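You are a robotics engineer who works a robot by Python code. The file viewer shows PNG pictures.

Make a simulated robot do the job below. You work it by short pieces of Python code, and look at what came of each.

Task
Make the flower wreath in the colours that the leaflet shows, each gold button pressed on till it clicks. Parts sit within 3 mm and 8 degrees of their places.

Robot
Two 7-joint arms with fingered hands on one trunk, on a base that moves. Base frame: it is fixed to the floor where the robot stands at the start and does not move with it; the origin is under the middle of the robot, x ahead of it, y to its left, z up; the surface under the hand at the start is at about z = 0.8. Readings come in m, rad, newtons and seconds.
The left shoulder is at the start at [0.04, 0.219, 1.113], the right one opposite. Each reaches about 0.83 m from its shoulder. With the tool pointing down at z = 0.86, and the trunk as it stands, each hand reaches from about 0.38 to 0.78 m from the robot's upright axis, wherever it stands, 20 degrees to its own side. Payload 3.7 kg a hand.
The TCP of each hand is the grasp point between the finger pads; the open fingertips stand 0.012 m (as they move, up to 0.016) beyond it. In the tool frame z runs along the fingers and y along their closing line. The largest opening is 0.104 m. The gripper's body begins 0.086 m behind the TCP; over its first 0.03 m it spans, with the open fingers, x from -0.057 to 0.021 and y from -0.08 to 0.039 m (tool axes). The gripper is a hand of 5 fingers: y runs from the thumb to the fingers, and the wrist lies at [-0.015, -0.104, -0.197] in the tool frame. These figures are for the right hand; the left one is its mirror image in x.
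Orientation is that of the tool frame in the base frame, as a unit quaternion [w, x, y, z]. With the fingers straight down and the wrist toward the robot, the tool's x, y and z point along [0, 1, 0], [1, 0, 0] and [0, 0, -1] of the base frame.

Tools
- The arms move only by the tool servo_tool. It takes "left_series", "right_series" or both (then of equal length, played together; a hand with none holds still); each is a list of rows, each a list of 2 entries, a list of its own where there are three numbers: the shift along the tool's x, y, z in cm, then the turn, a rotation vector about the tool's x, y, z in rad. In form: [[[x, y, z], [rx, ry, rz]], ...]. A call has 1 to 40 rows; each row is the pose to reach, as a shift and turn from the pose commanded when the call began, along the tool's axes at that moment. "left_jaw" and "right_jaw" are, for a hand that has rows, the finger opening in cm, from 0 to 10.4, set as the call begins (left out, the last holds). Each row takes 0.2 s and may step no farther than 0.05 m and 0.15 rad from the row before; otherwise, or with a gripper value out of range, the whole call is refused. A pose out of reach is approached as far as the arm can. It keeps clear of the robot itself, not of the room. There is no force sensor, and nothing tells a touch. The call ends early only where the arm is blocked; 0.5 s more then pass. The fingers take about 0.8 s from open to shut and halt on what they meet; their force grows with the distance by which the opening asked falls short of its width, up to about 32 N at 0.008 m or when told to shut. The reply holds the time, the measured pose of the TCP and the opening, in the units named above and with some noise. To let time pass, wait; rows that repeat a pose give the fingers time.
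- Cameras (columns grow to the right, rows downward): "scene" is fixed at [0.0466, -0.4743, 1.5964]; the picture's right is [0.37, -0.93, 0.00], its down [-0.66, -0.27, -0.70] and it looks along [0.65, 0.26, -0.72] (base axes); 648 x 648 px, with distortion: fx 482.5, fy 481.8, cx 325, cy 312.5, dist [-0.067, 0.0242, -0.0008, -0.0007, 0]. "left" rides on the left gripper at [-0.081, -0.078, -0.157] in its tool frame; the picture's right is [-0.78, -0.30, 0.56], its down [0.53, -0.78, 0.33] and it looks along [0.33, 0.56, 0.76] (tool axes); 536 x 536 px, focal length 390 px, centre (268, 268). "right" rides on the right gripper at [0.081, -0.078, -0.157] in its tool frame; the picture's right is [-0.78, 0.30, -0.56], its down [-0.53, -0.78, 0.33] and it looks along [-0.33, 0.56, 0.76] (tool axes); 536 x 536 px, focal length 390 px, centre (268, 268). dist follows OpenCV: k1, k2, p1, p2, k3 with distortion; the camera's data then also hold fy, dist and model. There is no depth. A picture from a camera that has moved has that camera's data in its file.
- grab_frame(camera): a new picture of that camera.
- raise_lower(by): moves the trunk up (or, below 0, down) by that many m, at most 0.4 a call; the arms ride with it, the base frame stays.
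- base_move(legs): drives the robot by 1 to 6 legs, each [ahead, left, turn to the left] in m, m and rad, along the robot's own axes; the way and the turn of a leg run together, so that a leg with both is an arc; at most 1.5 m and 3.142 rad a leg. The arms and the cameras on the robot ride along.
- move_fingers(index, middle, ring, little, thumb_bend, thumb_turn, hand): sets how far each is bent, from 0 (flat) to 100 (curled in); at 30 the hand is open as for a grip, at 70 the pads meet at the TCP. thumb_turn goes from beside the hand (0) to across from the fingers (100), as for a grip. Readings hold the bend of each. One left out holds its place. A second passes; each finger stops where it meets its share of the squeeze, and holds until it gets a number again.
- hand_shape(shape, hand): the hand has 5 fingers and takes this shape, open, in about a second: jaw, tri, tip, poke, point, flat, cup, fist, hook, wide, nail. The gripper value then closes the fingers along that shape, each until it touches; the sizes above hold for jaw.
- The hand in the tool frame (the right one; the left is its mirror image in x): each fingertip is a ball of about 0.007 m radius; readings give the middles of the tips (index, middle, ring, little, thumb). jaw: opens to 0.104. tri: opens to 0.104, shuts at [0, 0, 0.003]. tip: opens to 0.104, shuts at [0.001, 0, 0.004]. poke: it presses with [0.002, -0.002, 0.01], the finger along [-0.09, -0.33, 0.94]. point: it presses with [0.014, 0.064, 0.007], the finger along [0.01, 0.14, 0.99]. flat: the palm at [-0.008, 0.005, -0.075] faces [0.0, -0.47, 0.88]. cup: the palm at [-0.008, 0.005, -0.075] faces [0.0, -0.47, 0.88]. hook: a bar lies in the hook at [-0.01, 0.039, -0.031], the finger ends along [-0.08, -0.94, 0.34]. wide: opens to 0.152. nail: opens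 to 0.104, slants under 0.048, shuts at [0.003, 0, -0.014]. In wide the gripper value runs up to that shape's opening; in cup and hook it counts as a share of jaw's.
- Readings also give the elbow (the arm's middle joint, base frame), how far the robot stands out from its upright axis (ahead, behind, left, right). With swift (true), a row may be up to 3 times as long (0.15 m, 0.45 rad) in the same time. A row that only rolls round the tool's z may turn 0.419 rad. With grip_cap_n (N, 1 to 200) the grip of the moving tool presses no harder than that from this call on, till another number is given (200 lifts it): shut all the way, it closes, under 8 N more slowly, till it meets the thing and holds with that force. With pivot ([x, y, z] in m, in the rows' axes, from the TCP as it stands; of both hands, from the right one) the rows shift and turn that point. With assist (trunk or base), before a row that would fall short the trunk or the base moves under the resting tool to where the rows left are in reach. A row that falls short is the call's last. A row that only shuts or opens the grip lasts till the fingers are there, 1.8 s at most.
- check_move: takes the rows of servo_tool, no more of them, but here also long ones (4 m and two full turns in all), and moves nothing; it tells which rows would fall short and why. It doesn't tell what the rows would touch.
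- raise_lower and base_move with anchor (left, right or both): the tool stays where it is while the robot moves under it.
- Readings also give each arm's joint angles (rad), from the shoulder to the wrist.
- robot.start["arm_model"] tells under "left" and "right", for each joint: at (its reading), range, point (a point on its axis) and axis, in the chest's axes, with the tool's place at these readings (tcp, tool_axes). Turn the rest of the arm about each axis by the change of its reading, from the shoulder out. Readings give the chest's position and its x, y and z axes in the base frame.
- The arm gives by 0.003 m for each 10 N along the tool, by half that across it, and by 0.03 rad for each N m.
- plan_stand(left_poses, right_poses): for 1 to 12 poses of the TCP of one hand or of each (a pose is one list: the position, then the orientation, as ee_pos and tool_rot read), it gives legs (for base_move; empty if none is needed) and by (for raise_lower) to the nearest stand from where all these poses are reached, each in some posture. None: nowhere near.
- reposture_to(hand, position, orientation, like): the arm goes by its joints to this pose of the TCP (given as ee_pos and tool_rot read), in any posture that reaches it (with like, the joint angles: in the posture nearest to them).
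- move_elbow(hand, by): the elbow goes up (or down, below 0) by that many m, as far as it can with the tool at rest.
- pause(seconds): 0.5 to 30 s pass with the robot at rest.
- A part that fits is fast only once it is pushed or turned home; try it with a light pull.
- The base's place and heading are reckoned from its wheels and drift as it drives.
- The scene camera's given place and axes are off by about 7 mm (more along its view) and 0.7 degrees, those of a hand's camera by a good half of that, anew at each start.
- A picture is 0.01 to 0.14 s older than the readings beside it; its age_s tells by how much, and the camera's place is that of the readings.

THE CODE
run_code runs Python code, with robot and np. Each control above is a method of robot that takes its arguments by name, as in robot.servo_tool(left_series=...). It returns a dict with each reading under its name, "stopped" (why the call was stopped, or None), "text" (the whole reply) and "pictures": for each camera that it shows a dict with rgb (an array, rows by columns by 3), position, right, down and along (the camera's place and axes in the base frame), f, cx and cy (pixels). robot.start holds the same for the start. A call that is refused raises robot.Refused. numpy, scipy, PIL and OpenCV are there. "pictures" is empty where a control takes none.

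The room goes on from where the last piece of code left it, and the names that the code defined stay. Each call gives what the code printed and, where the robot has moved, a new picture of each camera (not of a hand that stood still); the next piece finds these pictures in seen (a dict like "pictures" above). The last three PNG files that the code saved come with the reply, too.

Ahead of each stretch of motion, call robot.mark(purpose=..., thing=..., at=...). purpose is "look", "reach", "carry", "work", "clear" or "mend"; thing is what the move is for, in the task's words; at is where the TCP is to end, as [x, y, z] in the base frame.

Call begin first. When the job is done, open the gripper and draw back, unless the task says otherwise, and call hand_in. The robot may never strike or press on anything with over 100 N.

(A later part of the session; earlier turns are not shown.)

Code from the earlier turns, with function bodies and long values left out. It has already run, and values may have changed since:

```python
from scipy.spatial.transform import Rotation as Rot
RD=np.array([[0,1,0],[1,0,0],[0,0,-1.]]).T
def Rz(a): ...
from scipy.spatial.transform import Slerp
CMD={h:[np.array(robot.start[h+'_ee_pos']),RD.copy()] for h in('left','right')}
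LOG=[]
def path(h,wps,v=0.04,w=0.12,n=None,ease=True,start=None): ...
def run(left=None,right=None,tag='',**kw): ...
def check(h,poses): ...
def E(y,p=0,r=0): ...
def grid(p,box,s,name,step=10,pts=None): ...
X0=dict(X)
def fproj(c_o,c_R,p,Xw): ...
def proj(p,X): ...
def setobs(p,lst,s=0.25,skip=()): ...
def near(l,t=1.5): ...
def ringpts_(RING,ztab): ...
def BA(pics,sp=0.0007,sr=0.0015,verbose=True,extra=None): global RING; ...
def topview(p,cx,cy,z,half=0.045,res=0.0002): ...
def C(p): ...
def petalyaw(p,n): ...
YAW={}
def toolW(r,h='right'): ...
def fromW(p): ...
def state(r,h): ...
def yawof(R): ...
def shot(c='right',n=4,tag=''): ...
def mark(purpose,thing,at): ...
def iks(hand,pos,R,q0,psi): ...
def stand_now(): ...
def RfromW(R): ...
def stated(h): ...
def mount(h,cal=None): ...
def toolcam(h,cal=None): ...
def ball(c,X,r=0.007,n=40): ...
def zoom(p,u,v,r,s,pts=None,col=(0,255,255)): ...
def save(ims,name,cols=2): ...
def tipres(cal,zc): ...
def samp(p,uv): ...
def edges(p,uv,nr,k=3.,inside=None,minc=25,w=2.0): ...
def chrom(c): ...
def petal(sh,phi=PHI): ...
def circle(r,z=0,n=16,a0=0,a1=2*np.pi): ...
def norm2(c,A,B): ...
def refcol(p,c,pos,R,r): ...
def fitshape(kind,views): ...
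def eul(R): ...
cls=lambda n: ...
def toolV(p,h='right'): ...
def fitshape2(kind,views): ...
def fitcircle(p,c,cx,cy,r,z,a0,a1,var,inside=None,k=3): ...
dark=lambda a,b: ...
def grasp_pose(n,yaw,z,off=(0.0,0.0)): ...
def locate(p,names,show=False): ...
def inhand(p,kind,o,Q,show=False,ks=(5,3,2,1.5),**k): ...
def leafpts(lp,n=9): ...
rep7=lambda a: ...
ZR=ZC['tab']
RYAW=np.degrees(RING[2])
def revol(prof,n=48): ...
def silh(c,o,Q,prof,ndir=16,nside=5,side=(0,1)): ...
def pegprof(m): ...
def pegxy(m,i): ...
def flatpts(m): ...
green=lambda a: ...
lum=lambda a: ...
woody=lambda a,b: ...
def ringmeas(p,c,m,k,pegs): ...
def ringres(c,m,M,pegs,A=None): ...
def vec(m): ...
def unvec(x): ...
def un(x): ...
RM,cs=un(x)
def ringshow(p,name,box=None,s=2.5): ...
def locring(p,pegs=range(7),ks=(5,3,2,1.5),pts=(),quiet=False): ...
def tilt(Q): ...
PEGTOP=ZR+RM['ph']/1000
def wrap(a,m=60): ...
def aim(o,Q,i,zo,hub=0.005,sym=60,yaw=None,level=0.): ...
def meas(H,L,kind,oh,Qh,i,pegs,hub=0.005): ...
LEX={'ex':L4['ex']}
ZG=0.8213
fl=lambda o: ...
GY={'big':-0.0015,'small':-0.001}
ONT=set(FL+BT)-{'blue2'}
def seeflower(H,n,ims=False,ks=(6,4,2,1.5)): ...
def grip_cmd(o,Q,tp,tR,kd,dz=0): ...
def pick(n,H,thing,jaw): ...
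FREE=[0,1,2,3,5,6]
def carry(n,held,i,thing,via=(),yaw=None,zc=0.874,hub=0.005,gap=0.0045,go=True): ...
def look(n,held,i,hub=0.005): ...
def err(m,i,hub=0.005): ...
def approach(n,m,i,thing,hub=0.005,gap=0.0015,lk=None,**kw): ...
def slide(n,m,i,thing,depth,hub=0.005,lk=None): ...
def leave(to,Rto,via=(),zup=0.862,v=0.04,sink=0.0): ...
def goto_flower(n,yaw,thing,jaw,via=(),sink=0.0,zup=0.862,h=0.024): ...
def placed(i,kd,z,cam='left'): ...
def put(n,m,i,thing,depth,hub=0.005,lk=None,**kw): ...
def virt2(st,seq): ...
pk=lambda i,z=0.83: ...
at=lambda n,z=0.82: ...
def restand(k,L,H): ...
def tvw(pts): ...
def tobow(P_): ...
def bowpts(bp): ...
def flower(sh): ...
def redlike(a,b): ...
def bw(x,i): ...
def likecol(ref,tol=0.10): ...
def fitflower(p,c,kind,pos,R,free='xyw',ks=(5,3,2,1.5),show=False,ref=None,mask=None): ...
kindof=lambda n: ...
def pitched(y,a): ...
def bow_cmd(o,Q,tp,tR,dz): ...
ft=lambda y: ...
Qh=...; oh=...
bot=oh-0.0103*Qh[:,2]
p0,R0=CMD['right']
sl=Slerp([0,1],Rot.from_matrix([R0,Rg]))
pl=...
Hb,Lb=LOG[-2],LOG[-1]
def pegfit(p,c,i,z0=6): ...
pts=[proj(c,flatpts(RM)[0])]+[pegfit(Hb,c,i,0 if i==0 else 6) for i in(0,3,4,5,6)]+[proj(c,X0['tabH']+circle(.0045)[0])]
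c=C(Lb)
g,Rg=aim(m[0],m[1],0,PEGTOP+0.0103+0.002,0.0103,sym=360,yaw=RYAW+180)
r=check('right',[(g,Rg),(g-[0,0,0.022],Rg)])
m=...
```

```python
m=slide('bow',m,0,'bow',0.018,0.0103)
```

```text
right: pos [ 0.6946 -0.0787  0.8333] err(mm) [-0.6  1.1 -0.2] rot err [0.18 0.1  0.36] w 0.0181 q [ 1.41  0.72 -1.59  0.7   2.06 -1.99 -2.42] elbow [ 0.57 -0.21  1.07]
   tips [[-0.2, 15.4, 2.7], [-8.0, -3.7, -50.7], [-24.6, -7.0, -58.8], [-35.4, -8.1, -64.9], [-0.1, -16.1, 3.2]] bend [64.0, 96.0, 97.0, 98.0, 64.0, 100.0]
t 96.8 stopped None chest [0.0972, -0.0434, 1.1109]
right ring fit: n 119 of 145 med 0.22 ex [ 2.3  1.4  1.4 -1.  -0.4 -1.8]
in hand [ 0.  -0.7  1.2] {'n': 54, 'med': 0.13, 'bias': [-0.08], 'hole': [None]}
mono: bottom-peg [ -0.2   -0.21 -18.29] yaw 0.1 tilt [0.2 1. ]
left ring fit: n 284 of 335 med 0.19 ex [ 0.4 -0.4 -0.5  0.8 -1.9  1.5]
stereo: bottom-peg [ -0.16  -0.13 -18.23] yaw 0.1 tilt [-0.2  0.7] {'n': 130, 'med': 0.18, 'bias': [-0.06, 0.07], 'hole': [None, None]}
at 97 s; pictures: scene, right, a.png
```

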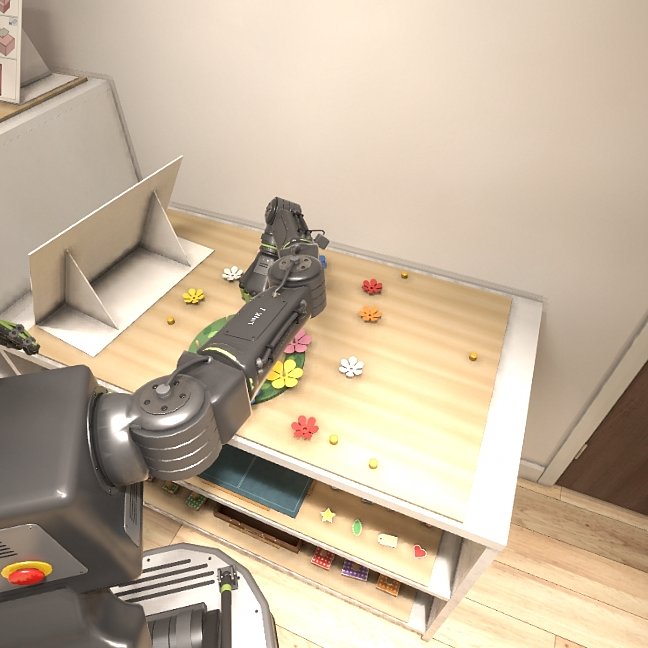

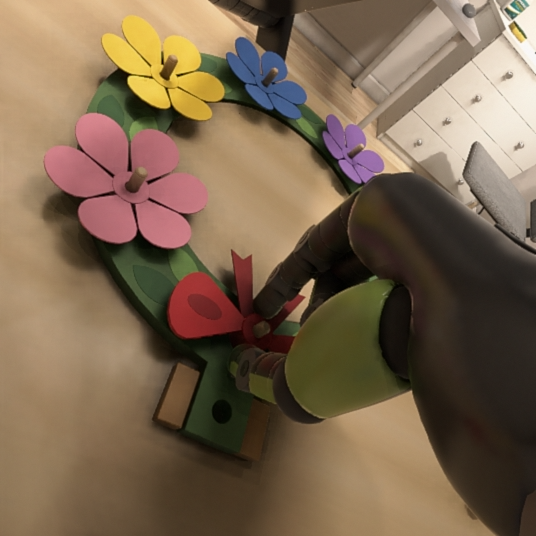

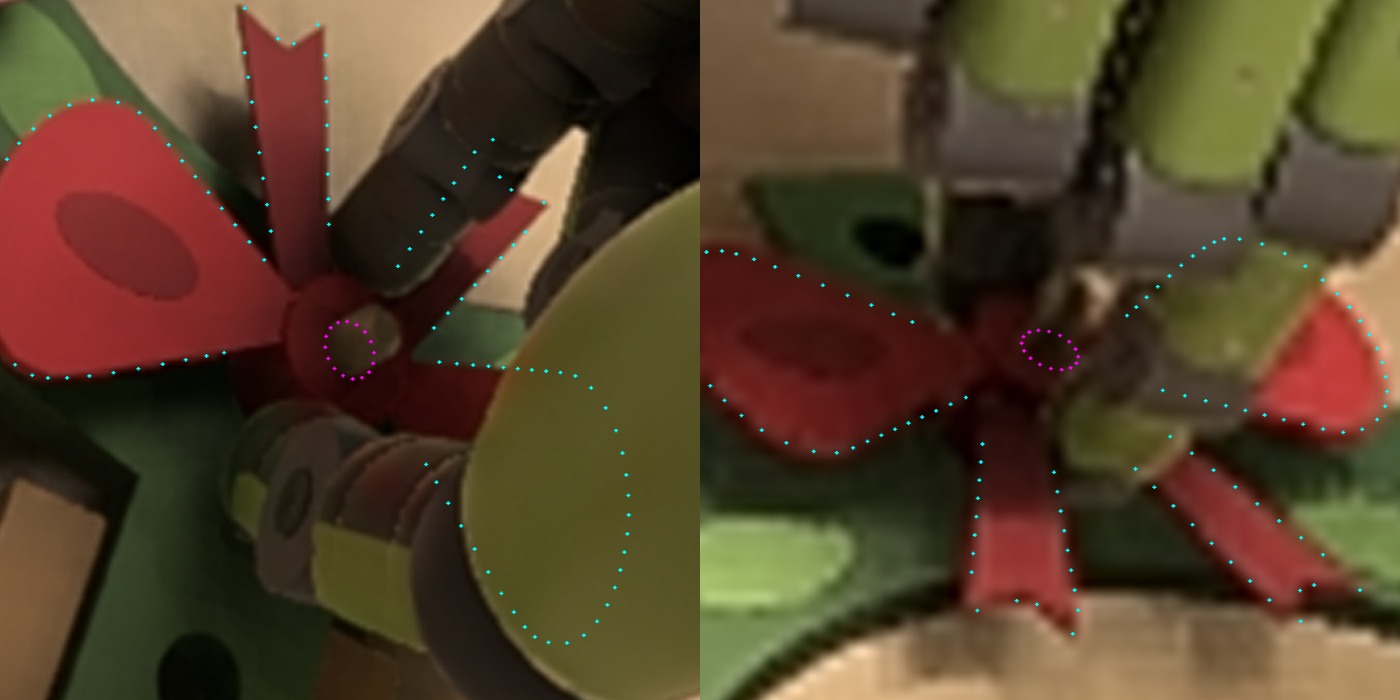

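```python
FREE.remove(0)
p0,R0=CMD['right'];y=wrap(YAW['blue1']+30);hv,Rh=grasp_pose('blue1',y,ZG+0.026,(0,0.0012))
a=[(p0-[0,0,0.0008],R0),(p0+[0,0,0.001],R0),(p0+[0,0,0.012],R0)]
pl=a+path('right',[(p0+[0.0,0,0.032],R0),([0.765,-0.085,0.882],E(92)),([0.885,-0.09,0.868],E(14)),(hv,Rh)],w=0.135,start=list(a[-1]))
r=check('right',pl);print(len(pl))
if 'every row' in r['text']:
    mark('reach','big blue flower',hv);run(right=pl,right_jaw=3.6,grip_cap_n=10);H=shot(n=4,tag='blue1 hover')
    L=shot('left',4,'check');L['ex']=LEX['ex'].copy();locring(L,FREE,ks=(3,2,1.5));ims=[]
    o,Q,info=fitflower(L,C(L),'bow',np.r_[pegxy(RM,0)[:2],ZR+.0103],Rz(RYAW+180),'zwt',ks=(4,3,2,1.5),mask='nohole',show=ims);print((o[2]-ZR)*1000,wrap(eul(Q)[0]-RYAW-180,360),tilt(Q),info)
    print(seeflower(H,'blue1',ims)[0]);save(ims,'a.png')
```

```text
every row is in reach
right fingertips at the last pose, as now bent (base frame): [[0.936, -0.084, 0.846], [0.916, -0.092, 0.899], [0.914, -0.109, 0.907], [0.914, -0.12, 0.913], [0.905, -0.084, 0.845]]
27
right: pos [ 0.9205 -0.0925  0.8487] err(mm) [-0.2 -1.4  1.4] rot err [ 0.32 -0.16 -0.24] w 0.0356 q [ 1.59  0.84 -1.89  0.87  1.3  -0.85  0.85] elbow [ 0.57 -0.25  1.11]
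   tips [[-0.3, 25.5, 3.9], [-7.9, -4.2, -48.2], [-25.3, -7.1, -56.1], [-37.2, -7.2, -62.5], [0.0, -25.9, 2.8]] bend [56.0, 93.0, 95.0, 96.0, 56.0, 100.0]
t 103.8 stopped None chest [0.098, -0.0436, 1.1085]
left ring fit: n 285 of 333 med 0.18 ex [ 0.6 -0.4 -0.8  0.4 -1.9  1. ]
11.77177308961086 0.416991510637331 [ 0.2 -0.3] {'n': 90, 'med': 0.21, 'bias': [0.12], 'hole': [None]}
blue1 moved [ 2.4 -0.1  0. ] yaw -30.4 free fit dz -0.31 tilt [-0.5 -0.2] {'n': 66, 'med': 0.09, 'bias': [0.05], 'hole': [[0.07, -0.05]]}
True
at 104 s; pictures: scene, right, a.png
```

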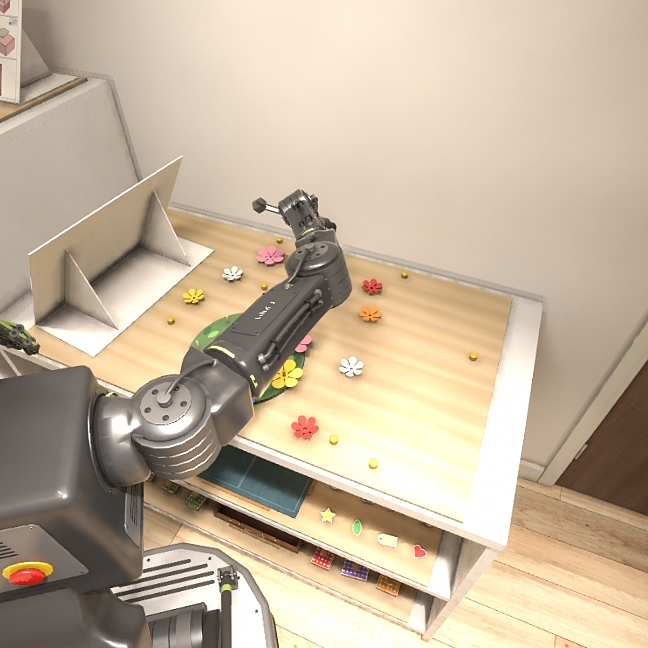

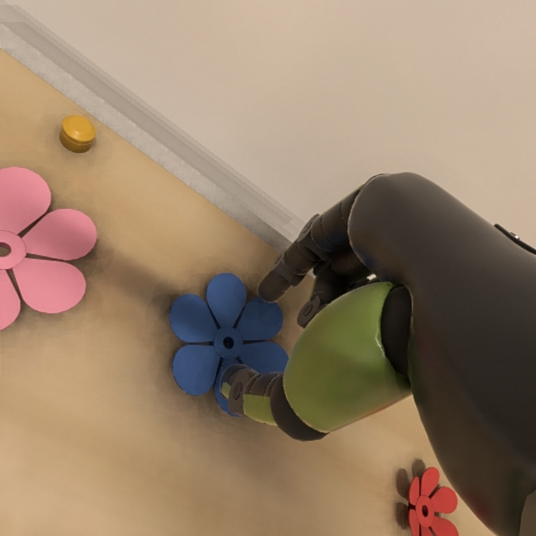

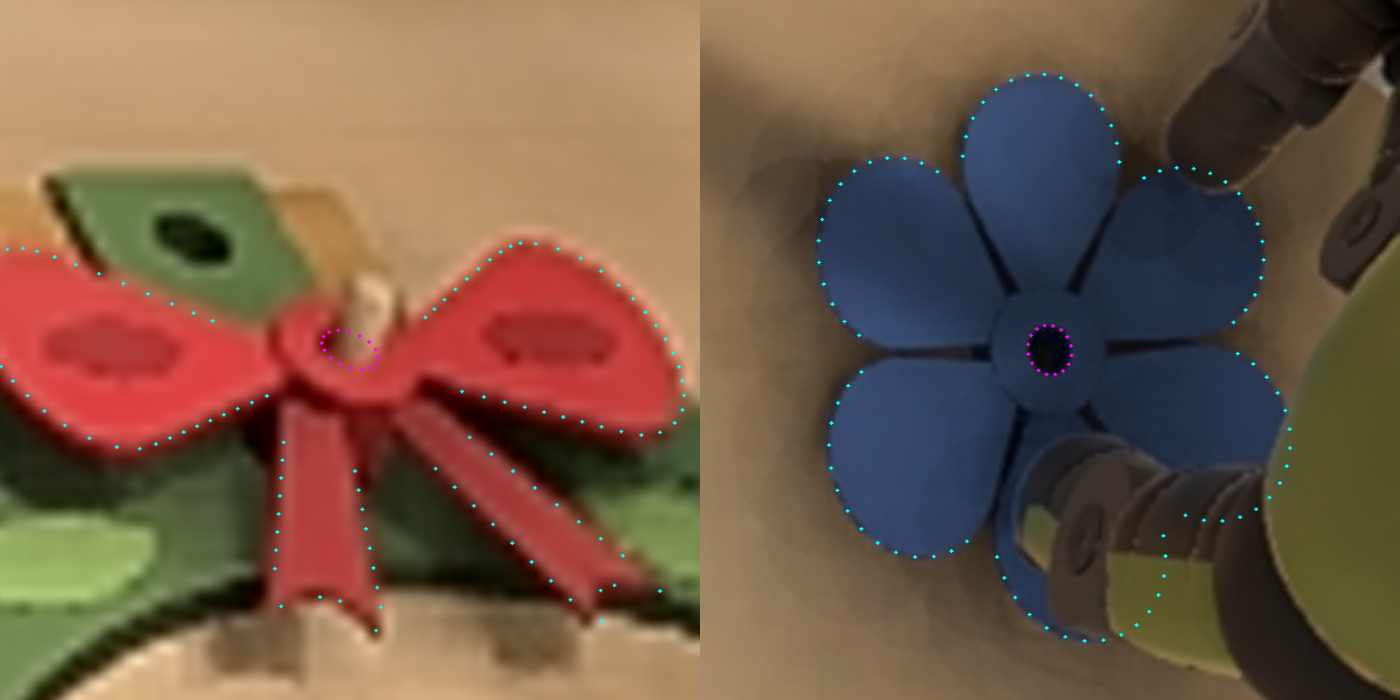

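```python
import inspect
from PIL import Image
for cam in ['scene','left','right']:
    p=shot(cam,2,'ctx')
    Image.fromarray(np.clip(p['rgb'],0,255).astype(np.uint8)).save(f'v_{cam}.png')
print([k for k in p.keys()])
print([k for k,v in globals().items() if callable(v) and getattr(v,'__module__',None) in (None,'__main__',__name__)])
```

```text
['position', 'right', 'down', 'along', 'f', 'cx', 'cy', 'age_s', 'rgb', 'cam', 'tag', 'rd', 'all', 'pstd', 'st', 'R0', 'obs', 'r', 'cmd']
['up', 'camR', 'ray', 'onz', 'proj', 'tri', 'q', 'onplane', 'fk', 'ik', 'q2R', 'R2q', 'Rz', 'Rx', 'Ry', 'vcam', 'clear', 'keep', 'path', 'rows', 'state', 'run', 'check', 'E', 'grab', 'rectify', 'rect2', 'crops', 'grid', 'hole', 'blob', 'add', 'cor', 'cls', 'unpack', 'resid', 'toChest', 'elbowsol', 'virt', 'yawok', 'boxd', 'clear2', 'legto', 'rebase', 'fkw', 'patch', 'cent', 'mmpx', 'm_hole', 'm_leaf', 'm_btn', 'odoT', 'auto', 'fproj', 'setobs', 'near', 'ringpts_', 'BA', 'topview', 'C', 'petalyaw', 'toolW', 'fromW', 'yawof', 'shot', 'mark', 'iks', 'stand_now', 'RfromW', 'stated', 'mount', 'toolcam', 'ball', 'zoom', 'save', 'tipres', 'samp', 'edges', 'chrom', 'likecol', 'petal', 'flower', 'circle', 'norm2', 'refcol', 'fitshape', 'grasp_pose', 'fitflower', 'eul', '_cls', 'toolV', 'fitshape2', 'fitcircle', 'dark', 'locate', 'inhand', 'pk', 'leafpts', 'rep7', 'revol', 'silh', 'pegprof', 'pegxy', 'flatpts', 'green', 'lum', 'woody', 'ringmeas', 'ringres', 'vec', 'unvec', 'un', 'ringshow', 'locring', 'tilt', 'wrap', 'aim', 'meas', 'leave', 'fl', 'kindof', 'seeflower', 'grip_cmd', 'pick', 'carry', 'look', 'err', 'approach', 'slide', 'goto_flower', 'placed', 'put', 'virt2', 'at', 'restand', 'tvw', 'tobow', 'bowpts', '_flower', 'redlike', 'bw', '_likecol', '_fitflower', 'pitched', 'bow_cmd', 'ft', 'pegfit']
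at 104 s; pictures: v_scene.png, v_left.png, v_right.png
```

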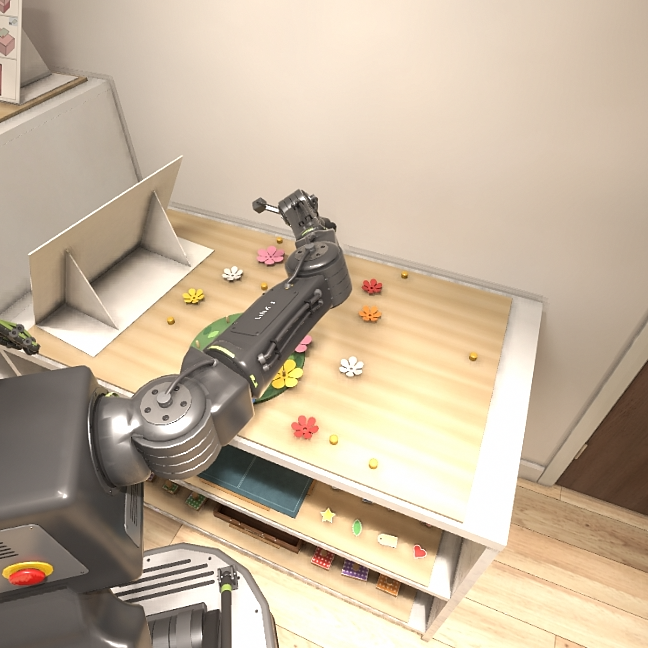

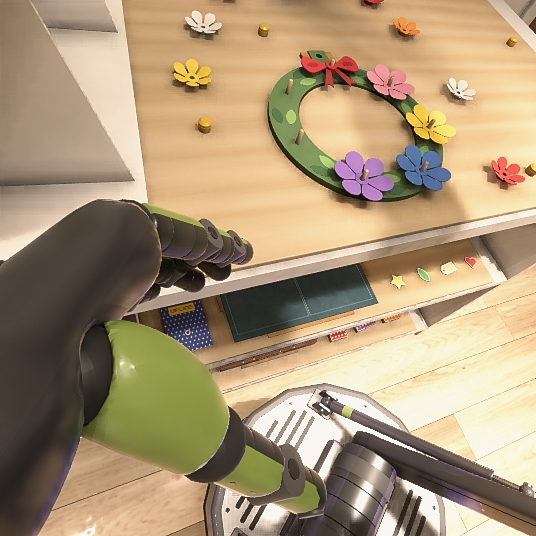

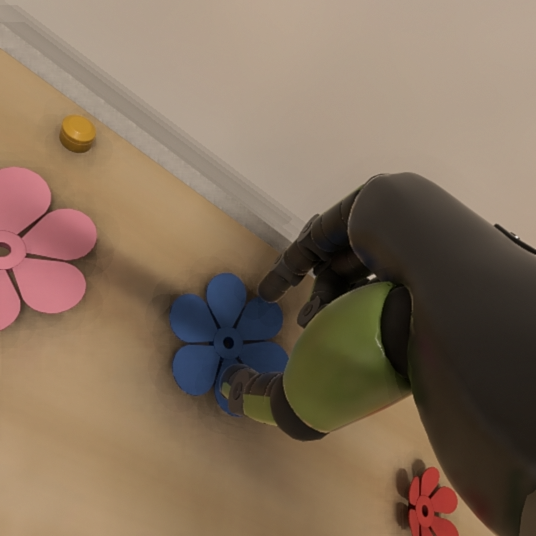

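```python
def pick(n,H,thing,jaw,opn=None):
    kd=kindof(n);ok,o,Q,tp,tR=seeflower(H,n)
    if not ok: print('NOT SEEN WELL');return
    g,Rg=grip_cmd(o,Q,tp,tR,kd,-0.0003);mark('reach',thing,g);kw={} if opn is None else dict(right_jaw=opn)
    run(right=path('right',[(g+[0,0,0.014],Rg),(g,Rg)],v=0.009 if opn is None else 0.007),**kw);H=shot(n=3,tag=n+' down')
    ok,o,Q,tp,tR=seeflower(H,n);oh=tR.T@(o-tp);print('in tool',(oh*1000).round(2))
    if not ok or np.abs(oh[:2]-[0,GY[kd]]).max()>0.003: print('CHECK');return
    g,Rg=grip_cmd(o,Q,tp,tR,kd,-0.0002)
    if abs(g[2]-CMD['right'][0][2])<0.0004: g[2]=CMD['right'][0][2]
    print('correct',((g-CMD['right'][0])*1000).round(1))
    run(right=[(g,Rg)]*3,right_jaw=jaw,grip_cap_n=3);H=shot(n=3,tag=n+' shut');ims=[]
    oh,Qh,info=inhand(H,kd,oh,tR.T@Q,ims);print('held',(oh*1000).round(2),eul(RD@Qh),info);save(ims,'a.png',1)
    return oh,Qh
held=pick('blue1',H,'big blue flower',5.5,opn=7.0)
```

```text
blue1 moved [-0.  0.  0.] yaw -30.4 free fit dz -0.28 tilt [-0.5 -0.2] {'n': 66, 'med': 0.09, 'bias': [0.05], 'hole': [[0.07, -0.05]]}
right: pos [ 0.9228 -0.091   0.8204] err(mm) [0.3 0.4 1. ] rot err [ 0.4  -0.25 -0.36] w 0.0702 q [ 1.53  0.81 -1.91  0.81  1.32 -0.78  0.86] elbow [ 0.57 -0.24  1.09]
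   tips [[-0.5, 42.6, 3.4], [-7.9, -4.2, -48.2], [-25.3, -7.1, -56.1], [-37.2, -7.2, -62.5], [-0.2, -42.4, 4.2]] bend [43.0, 93.0, 95.0, 96.0, 43.0, 100.0]
t 105.0 stopped None chest [0.0981, -0.0436, 1.1114]
blue1 moved [-0.4 -0.7  0. ] yaw -30.5 free fit dz -2.65 tilt [-0.2 -0. ] {'n': 53, 'med': 0.09, 'bias': [0.35], 'hole': [[0.23, -0.04]]}
in tool [-0.52 -1.91  3.53]
correct [-0.4 -0.2  0.9]
right: pos [ 0.9227 -0.0908  0.8188] err(mm) [ 0.7  0.8 -1.5] rot err [ 0.24 -0.24 -0.16] w 0.0563 q [ 1.53  0.81 -1.91  0.81  1.32 -0.78  0.85] elbow [ 0.57 -0.24  1.09]
   tips [[0.4, 35.2, 3.2], [-7.8, -3.7, -50.6], [-25.0, -6.8, -58.7], [-36.0, -8.8, -64.9], [-0.3, -34.8, 3.4]] bend [48.0, 96.0, 97.0, 98.0, 48.0, 100.0]
t 106.1 stopped None chest [0.0983, -0.0435, 1.1114]
held [-0.1   0.58  4.23] [-30.8  -0.5  -1. ] {'n': 44, 'med': 0.09, 'bias': [0.19], 'hole': [[0.04, -0.18]]}
at 106 s; pictures: scene, right, a.png
```

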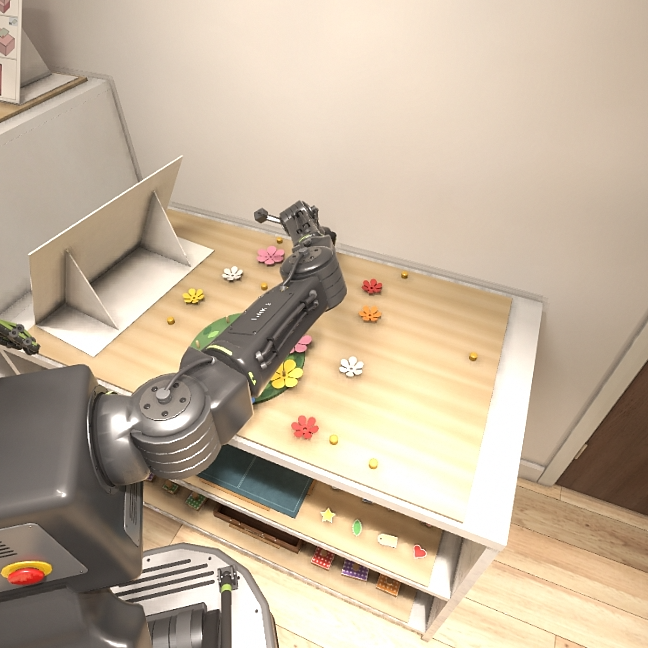

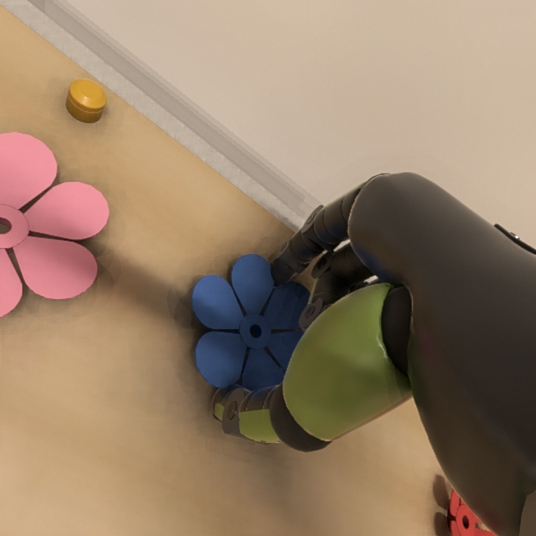

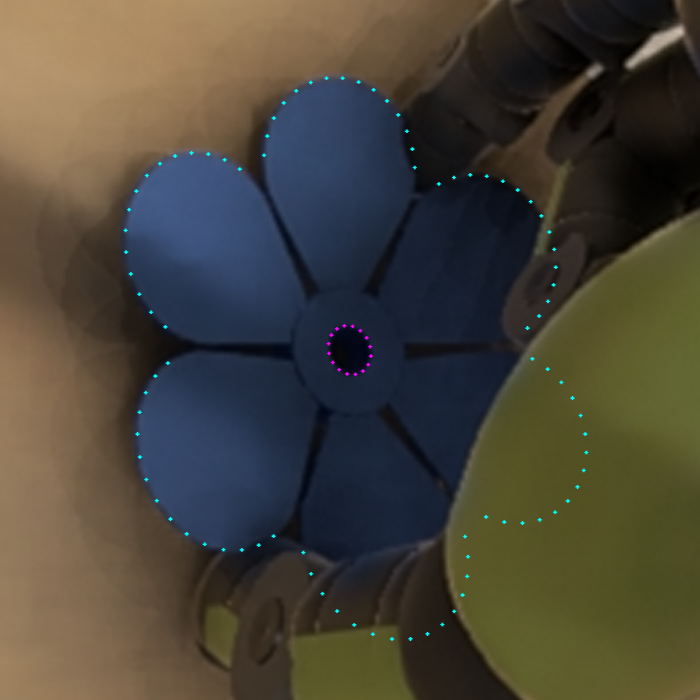

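```python
ONT.discard('blue1')
m=carry('blue1',held,1,'big blue flower',yaw=29,gap=0.003)
```

```text
13 yaw 29.3 every row is in reach
right: pos [0.6539 0.0041 0.8553] err(mm) [-0.7 -0.4  2.2] rot err [ 0.06  0.1  -0.12] w 0.053 q [ 1.75  1.13 -1.99  2.06  0.88 -1.03  1.28] elbow [ 0.54 -0.34  1.13]
   tips [[-0.2, 33.7, 4.2], [-9.0, -4.1, -52.2], [-24.6, -5.9, -58.4], [-36.0, -8.8, -64.9], [-0.2, -34.1, 3.6]] bend [49.0, 96.0, 98.0, 99.0, 50.0, 100.0]
t 109.2 stopped None chest [0.0964, -0.0428, 1.1086]
right ring fit: n 131 of 139 med 0.16 ex [-0.5  0.3 -1.2  1.   0.3 -3.9]
in hand [0.  0.4 1.9] {'n': 40, 'med': 0.09, 'bias': [0.22], 'hole': [[-0.17, -0.3]]}
mono: bottom-peg [-2.41  1.2   8.05] yaw -0.5 tilt [-0.7  0.5]
left ring fit: n 220 of 256 med 0.21 ex [ 0.6 -0.4 -0.7  0.2 -2.   0.4]
stereo: bottom-peg [-2.19  1.12  7.79] yaw -0.5 tilt [-0.8  0.6] {'n': 112, 'med': 0.14, 'bias': [0.31, -0.03], 'hole': [[-0.08, -0.3], [-0.29, 0.17]]}
at 109 s; pictures: scene, right, a.png
```

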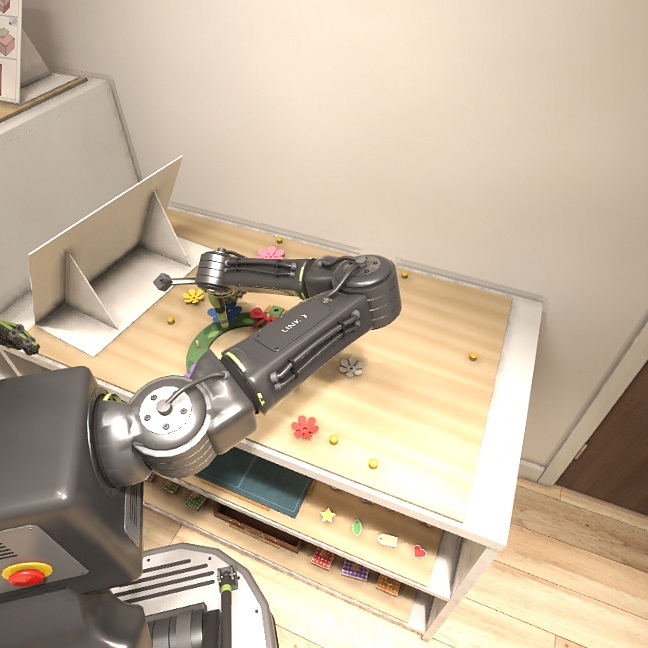

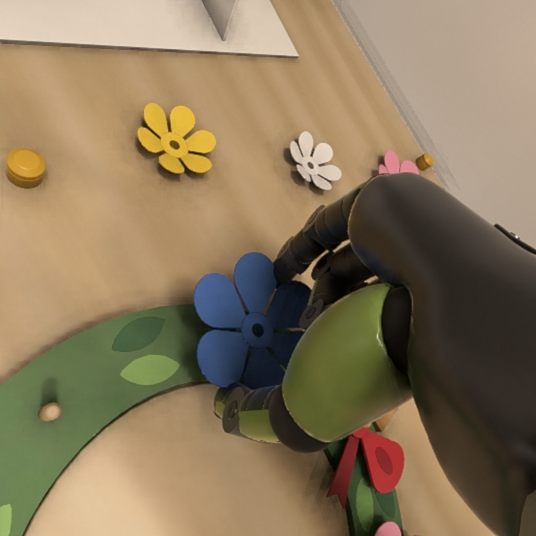

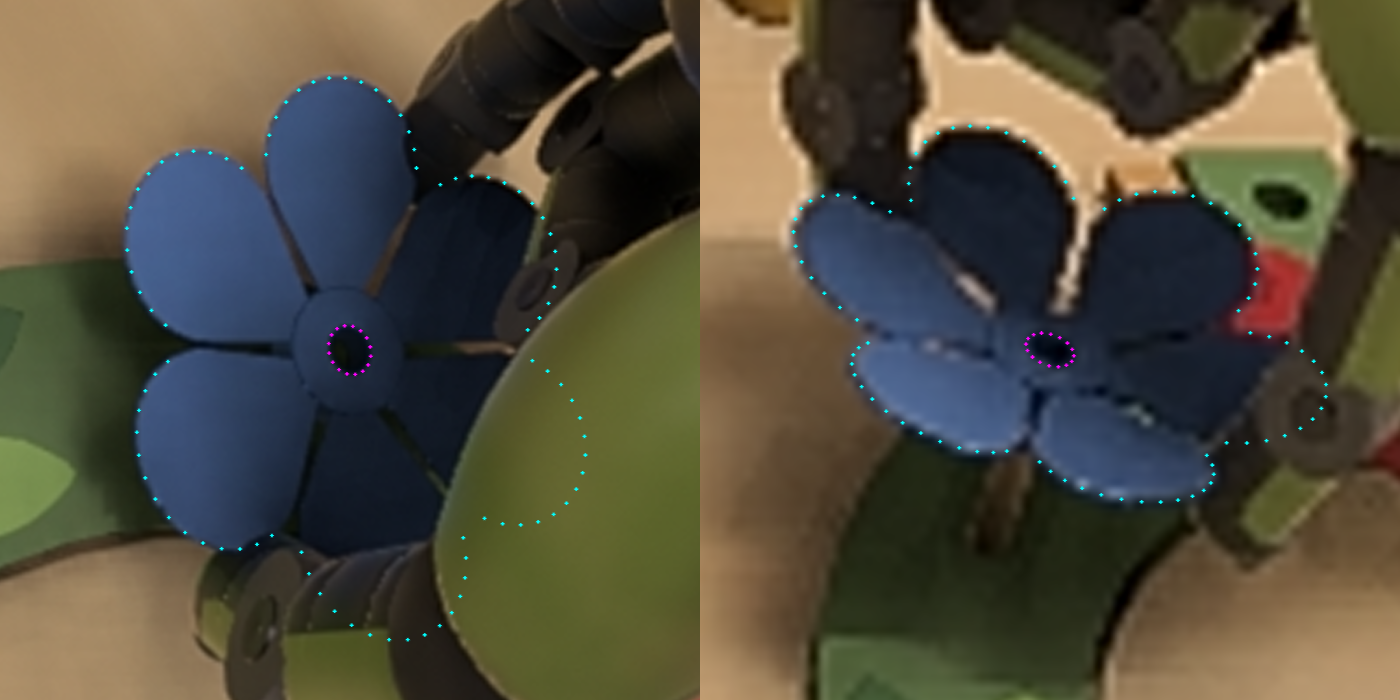

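```python
m=put('blue1',m,1,'big blue flower',0.015)
```

```text
right: pos [0.6565 0.0037 0.8464] err(mm) [-0.3  0.3 -0.4] rot err [ 0.27  0.24 -0.15] w 0.0545 q [ 1.73  1.13 -1.99  2.04  0.87 -1.01  1.27] elbow [ 0.54 -0.34  1.13]
   tips [[0.2, 36.0, 3.7], [-7.6, -3.9, -49.0], [-25.2, -5.9, -57.5], [-36.1, -7.0, -64.4], [0.0, -35.3, 2.5]] bend [49.0, 94.0, 96.0, 98.0, 50.0, 100.0]
t 110.1 stopped None chest [0.0964, -0.0428, 1.1087]
right ring fit: n 121 of 134 med 0.17 ex [-1.   0.  -2.3 -0.3 -0.2 -2.2]
in hand [0.5 0.5 2.8] {'n': 45, 'med': 0.14, 'bias': [0.01], 'hole': [[-1.45, -0.37]]}
mono: bottom-peg [-0.09  0.36 -0.04] yaw 0.8 tilt [-0.6 -0.6]
left ring fit: n 212 of 252 med 0.18 ex [ 0.1 -0.4 -0.5  0.9 -1.5  1.7]
stereo: bottom-peg [-0.13  0.08  0.45] yaw 0.7 tilt [-0.7  0.5] {'n': 113, 'med': 0.12, 'bias': [0.15, 0.03], 'hole': [[-0.77, -0.2], [-0.42, 0.02]]}
right: pos [0.6555 0.0034 0.8304] err(mm) [-1.4  0.1 -1. ] rot err [0.27 0.24 0.01] w 0.0529 q [ 1.69  1.12 -2.    2.03  0.82 -0.99  1.3 ] elbow [ 0.54 -0.34  1.12]
   tips [[0.0, 34.0, 4.5], [-7.6, -3.9, -49.0], [-25.2, -5.9, -57.5], [-35.7, -8.4, -63.1], [0.1, -33.3, 3.2]] bend [49.0, 94.0, 96.0, 97.0, 50.0, 100.0]
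t 111.8 stopped None chest [0.0964, -0.0428, 1.1087]
right ring fit: n 120 of 129 med 0.17 ex [-0.8  1.1 -3.2  2.5  0.2 -2.5]
in hand [-0.7  0.4 -3.8] {'n': 45, 'med': 0.11, 'bias': [0.25], 'hole': [None]}
mono: bottom-peg [ 0.38  0.07 -8.92] yaw 2.8 tilt [0.7 3.2]
left ring fit: n 210 of 246 med 0.19 ex [-0.1 -0.4 -0.1  1.2 -1.2  2.6]
stereo: bottom-peg [ 0.73 -0.15 -8.86] yaw 2.8 tilt [-0.   4.4] {'n': 106, 'med': 0.18, 'bias': [0.22, 0.07], 'hole': [[-1.24, 0.25], [-1.26, 1.1]]}
at 112 s; pictures: scene, right, a.png
```

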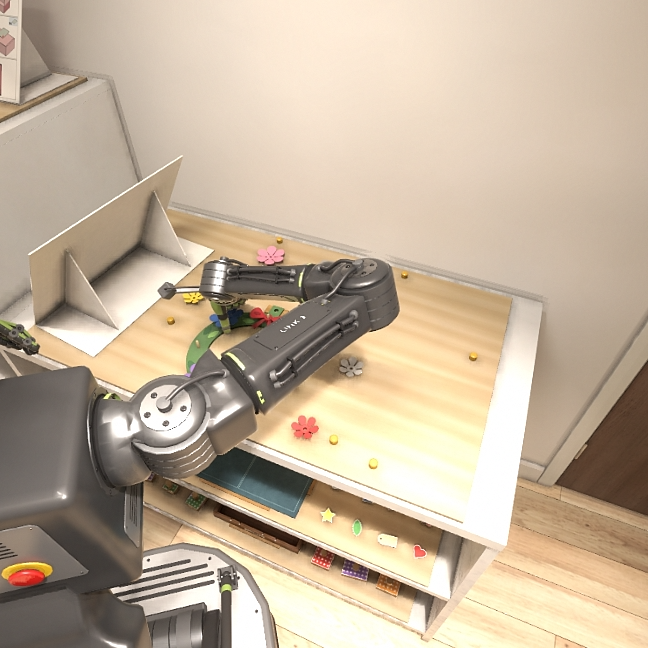

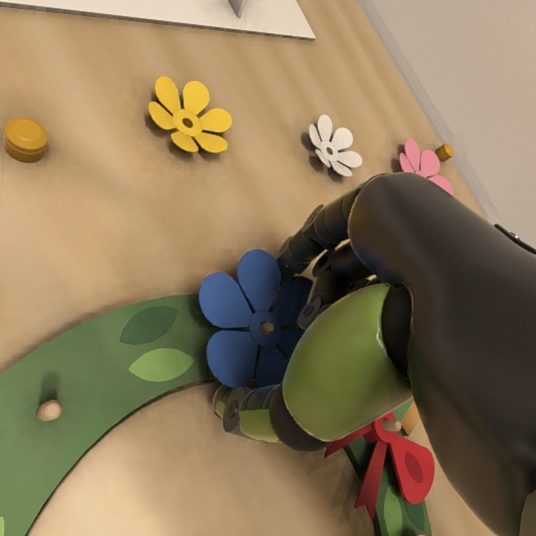

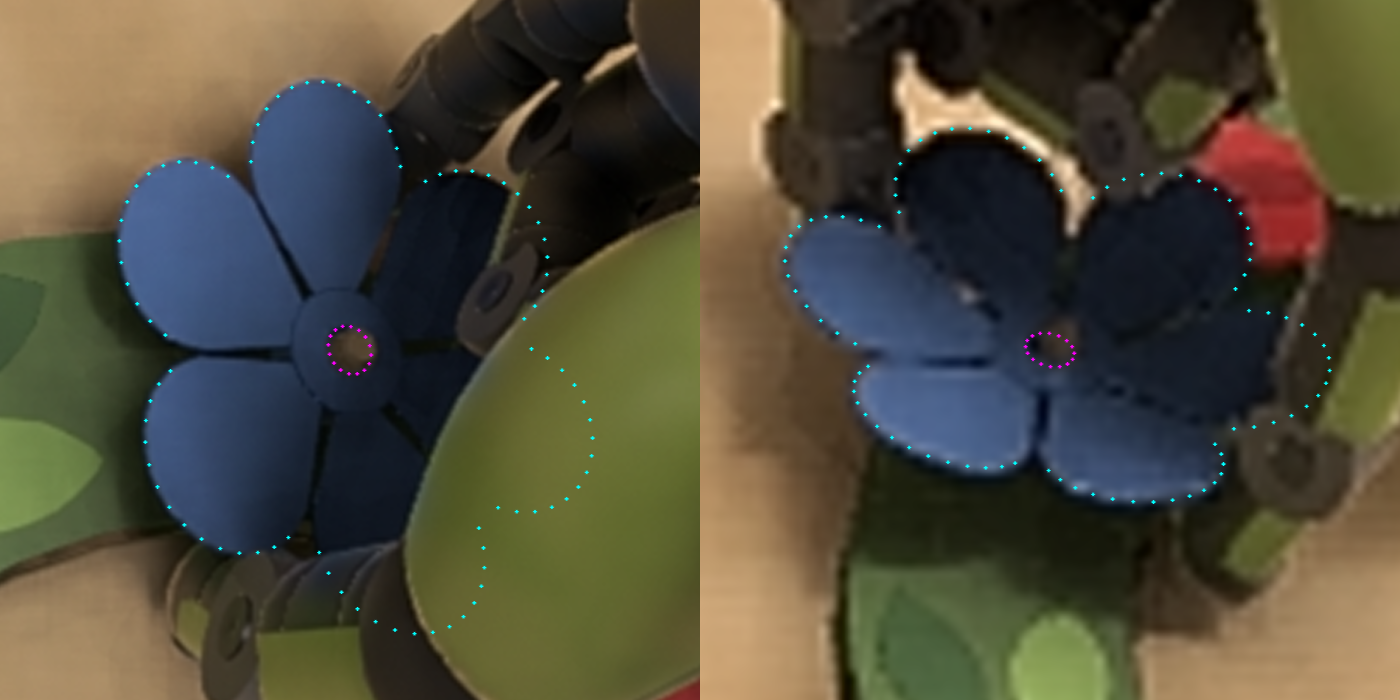

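```python
FREE.remove(1)
H=goto_flower('pink1',-10,'big pink flower',7.0)
placed(1,'big',0.005)
seeflower(H,'pink1')[0]
```

```text
11 yaw -10.6 every row is in reach
right: pos [0.9071 0.0228 0.8439] err(mm) [ 0.2  1.8 -1.4] rot err [0.09 0.07 0.22] w 0.0681 q [ 1.54  0.51 -1.84  0.62  1.21 -1.02  1.11] elbow [ 0.57 -0.14  1.09]
   tips [[0.5, 41.3, 3.2], [-7.9, -4.9, -48.1], [-25.3, -6.1, -56.1], [-35.7, -9.4, -61.6], [0.5, -43.7, 2.9]] bend [43.0, 93.0, 95.0, 96.0, 43.0, 100.0]
t 115.1 stopped None chest [0.0973, -0.0443, 1.1086]
peg 1 big z 6.4 yaw 1.6 tilt [-0.1  0.3] {'n': 88, 'med': 0.11, 'bias': [0.06], 'hole': [None]}
pink1 moved [ 1.5 -0.9  0. ] yaw 19.6 free fit dz 0.52 tilt [-0.5  0.1] {'n': 72, 'med': 0.13, 'bias': [0.14], 'hole': [[0.09, 0.03]]}
at 115 s; pictures: scene, right
```

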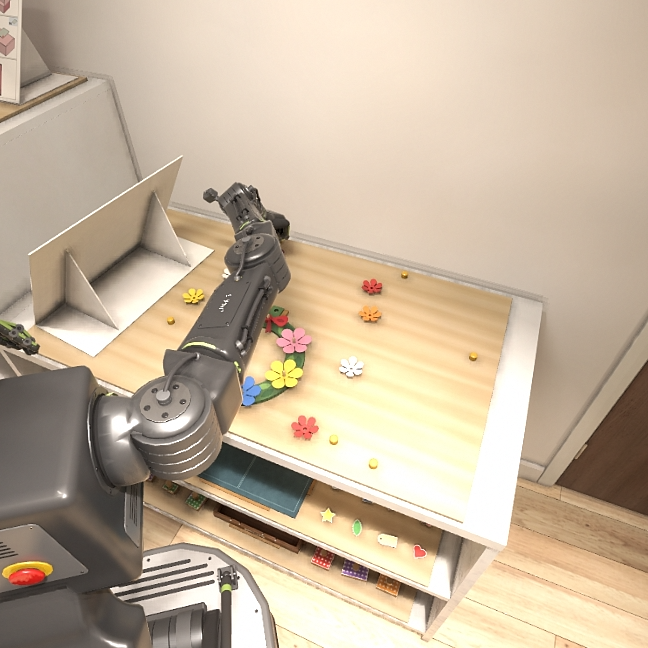

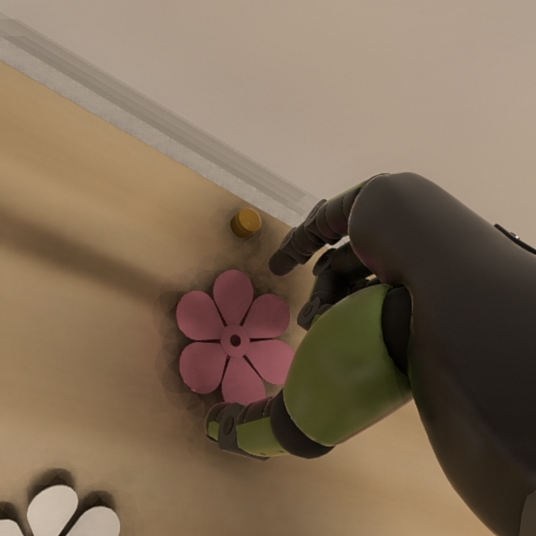

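```python
held=pick('pink1',H,'big pink flower',5.5)
if held is not None and abs(held[0][0])<0.003 and abs(held[0][1])<0.003:
    ONT.discard('pink1')
    m=carry('pink1',held,2,'big pink flower',yaw=29,gap=0.002)
```

```text
pink1 moved [ 0. -0.  0.] yaw 19.6 free fit dz 0.52 tilt [-0.5  0.1] {'n': 72, 'med': 0.13, 'bias': [0.14], 'hole': [[0.09, 0.03]]}
right: pos [0.9103 0.0194 0.8201] err(mm) [ 0.7  0.7 -1.3] rot err [-0.02 -0.16 -0.27] w 0.0681 q [ 1.48  0.47 -1.82  0.53  1.21 -0.98  1.09] elbow [ 0.57 -0.13  1.08]
   tips [[0.5, 41.3, 3.2], [-7.9, -4.9, -48.1], [-25.3, -6.1, -56.1], [-35.7, -9.4, -61.6], [0.5, -43.7, 2.9]] bend [43.0, 93.0, 95.0, 96.0, 43.0, 100.0]
t 116.0 stopped None chest [0.0973, -0.0443, 1.1086]
pink1 moved [0.1 1.7 0. ] yaw 19.4 free fit dz -1.09 tilt [-0.1  0.6] {'n': 55, 'med': 0.12, 'bias': [0.24], 'hole': [[0.33, -0.06]]}
in tool [ 0.18 -3.58  3.99]
correct [-2.   0.9  0.4]
right: pos [0.9082 0.0207 0.8214] err(mm) [ 0.6  1.1 -0.4] rot err [-0.16  0.02 -0.11] w 0.0551 q [ 1.49  0.49 -1.83  0.57  1.2  -0.98  1.1 ] elbow [ 0.57 -0.14  1.08]
   tips [[-0.4, 33.5, 3.8], [-7.8, -3.3, -52.3], [-25.2, -6.8, -59.8], [-36.2, -7.8, -64.9], [0.5, -37.7, 4.0]] bend [49.0, 96.0, 98.0, 99.0, 48.0, 100.0]
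t 117.1 stopped None chest [0.0973, -0.0444, 1.1086]
held [-0.43 -1.32  3.86] [28.8  1.1 -2.3] {'n': 40, 'med': 0.21, 'bias': [0.82], 'hole': [[1.26, 1.0]]}
14 yaw 29.7 every row is in reach
right: pos [0.5665 0.0285 0.8523] err(mm) [-1.3  0.3  0.5] rot err [ 0.31  0.08 -0.16] w 0.0551 q [ 1.72  1.02 -1.98  2.3   0.77 -1.24  1.58] elbow [ 0.56 -0.3   1.13]
   tips [[0.1, 32.8, 4.3], [-7.8, -3.3, -52.3], [-25.4, -7.0, -58.4], [-36.2, -7.8, -64.9], [0.5, -37.7, 4.0]] bend [49.0, 96.0, 97.0, 99.0, 48.0, 100.0]
t 120.4 stopped None chest [0.0972, -0.0449, 1.1086]
right ring fit: n 40 of 43 med 0.21 ex [-1.8  0.6 -0.7 -0.4  6.6 -2.5]
in hand [-0.1 -0.8  4.8] {'n': 44, 'med': 0.13, 'bias': [0.17], 'hole': [[-0.03, -0.01]]}
mono: bottom-peg [-1.5   2.41  1.98] yaw 0.3 tilt [-4.   0.8]
left ring fit: n 128 of 149 med 0.18 ex [-0.1 -0.5  0.9  1.  -0.   1.2]
stereo: bottom-peg [-1.89  2.45  2.4 ] yaw 0.4 tilt [-3.3  0.9] {'n': 114, 'med': 0.17, 'bias': [0.19, -0.01], 'hole': [[-0.07, 0.1], [-0.08, 0.3]]}
at 120 s; pictures: scene, right, a.png
```

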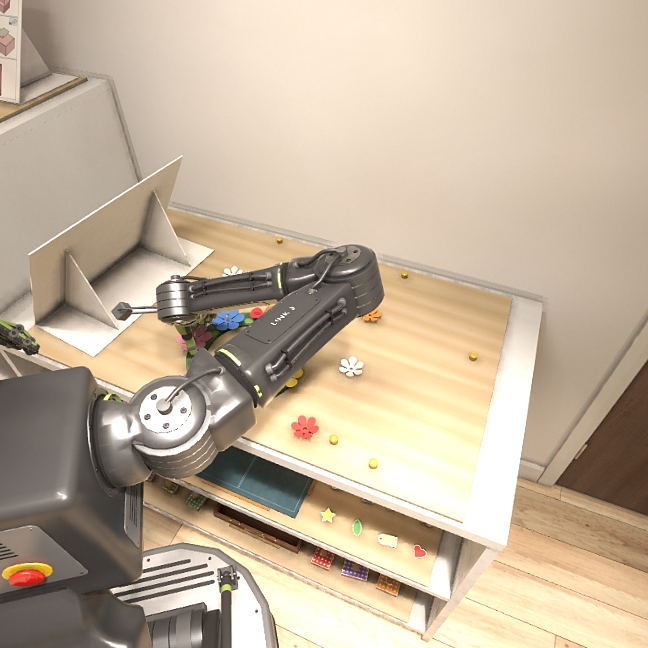

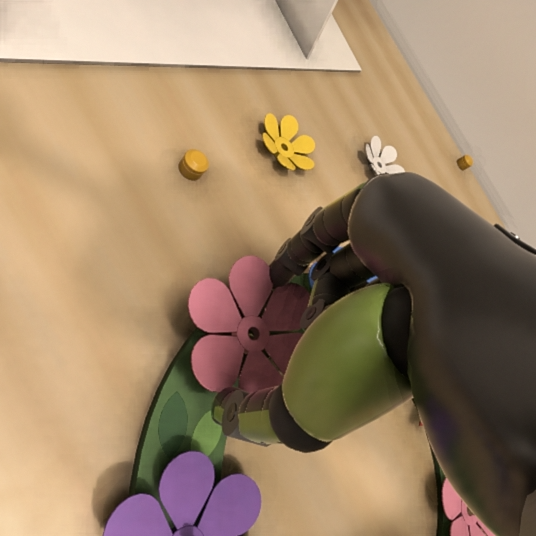

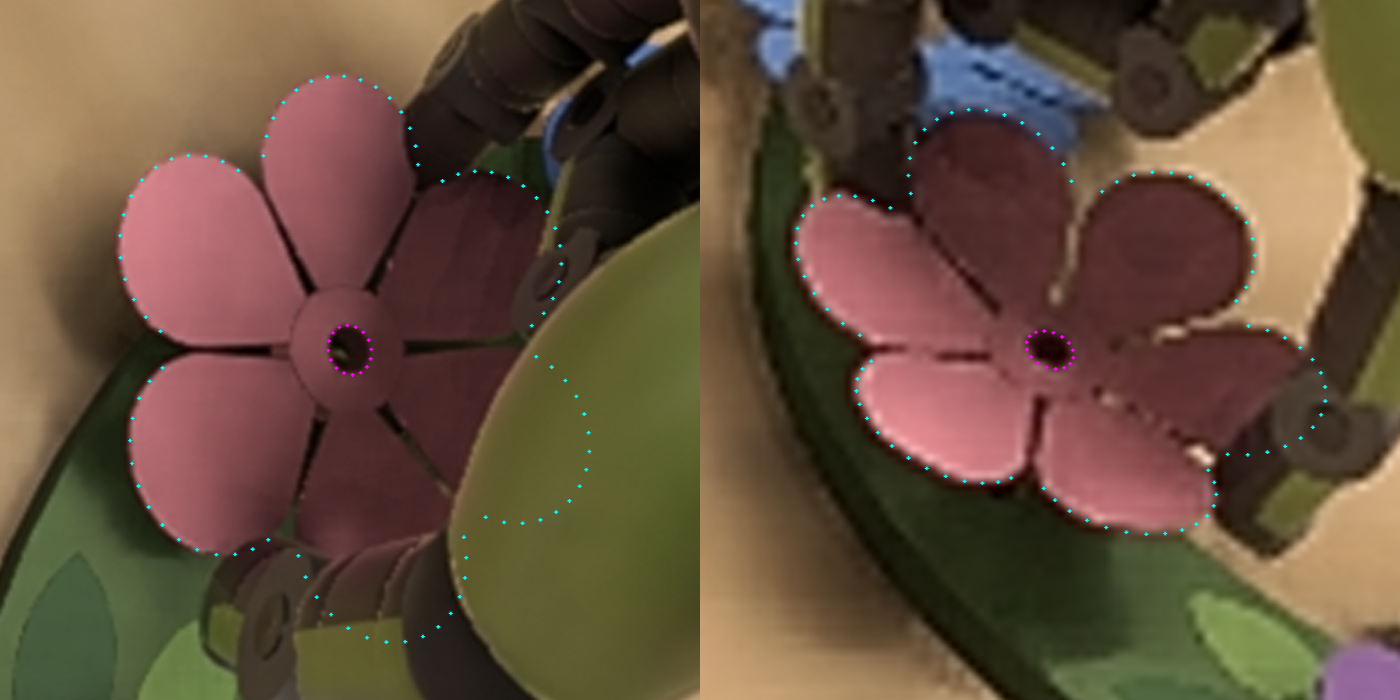

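```python
m=put('pink1',m,2,'big pink flower',0.015,level=0.5)
```

```text
right: pos [0.5708 0.0261 0.8518] err(mm) [0.8 0.4 1. ] rot err [ 0.13 -0.01 -0.  ] w 0.0552 q [ 1.72  1.04 -1.98  2.28  0.8  -1.21  1.56] elbow [ 0.55 -0.31  1.13]
   tips [[0.1, 32.8, 4.3], [-7.4, -4.2, -50.8], [-25.4, -7.0, -58.4], [-37.3, -8.1, -64.4], [0.5, -37.7, 4.0]] bend [49.0, 95.0, 97.0, 99.0, 48.0, 100.0]
t 121.3 stopped None chest [0.0973, -0.0449, 1.1086]
right ring fit: n 41 of 44 med 0.16 ex [-0.9  2.  -1.  -1.3  0.4 -0.3]
in hand [-0.2 -0.5  5.3] {'n': 44, 'med': 0.17, 'bias': [0.08], 'hole': [[-0.71, -0.02]]}
mono: bottom-peg [ 0.9  -0.03 -0.33] yaw 0.0 tilt [-2.  -0.1]
left ring fit: n 130 of 153 med 0.2 ex [-0.3 -0.7  0.8  0.7  0.1  1.5]
stereo: bottom-peg [ 0.47 -0.1   0.72] yaw 0.0 tilt [-1.8  0.7] {'n': 113, 'med': 0.18, 'bias': [-0.01, 0.09], 'hole': [[-0.19, 0.03], [-0.03, 0.31]]}
right: pos [0.5681 0.0276 0.8357] err(mm) [-1.4  1.8  0.7] rot err [-0.03 -0.05 -0.  ] w 0.0555 q [ 1.68  1.03 -1.99  2.27  0.74 -1.2   1.58] elbow [ 0.55 -0.31  1.12]
   tips [[-0.6, 34.0, 3.5], [-7.4, -4.2, -50.8], [-25.6, -6.9, -59.0], [-36.8, -7.8, -63.4], [-0.4, -36.3, 2.8]] bend [49.0, 95.0, 97.0, 98.0, 48.0, 100.0]
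t 122.9 stopped None chest [0.0973, -0.0449, 1.1086]
right ring fit: n 35 of 38 med 0.12 ex [-0.4 -0.  -1.3 -0.9  2.1 -0.6]
in hand [-0.6 -0.3  4.6] {'n': 43, 'med': 0.12, 'bias': [0.47], 'hole': [None]}
mono: bottom-peg [ -0.3   -0.83 -13.96] yaw -0.4 tilt [-1.9  1. ]
left ring fit: n 100 of 127 med 0.2 ex [-0.3 -0.6 -0.2  0.4 -0.5  1.4]
stereo: bottom-peg [  0.19  -0.85 -14.61] yaw -0.2 tilt [-2.   1.1] {'n': 116, 'med': 0.17, 'bias': [0.64, 0.13], 'hole': [None, None]}
at 123 s; pictures: scene, right, a.png
```

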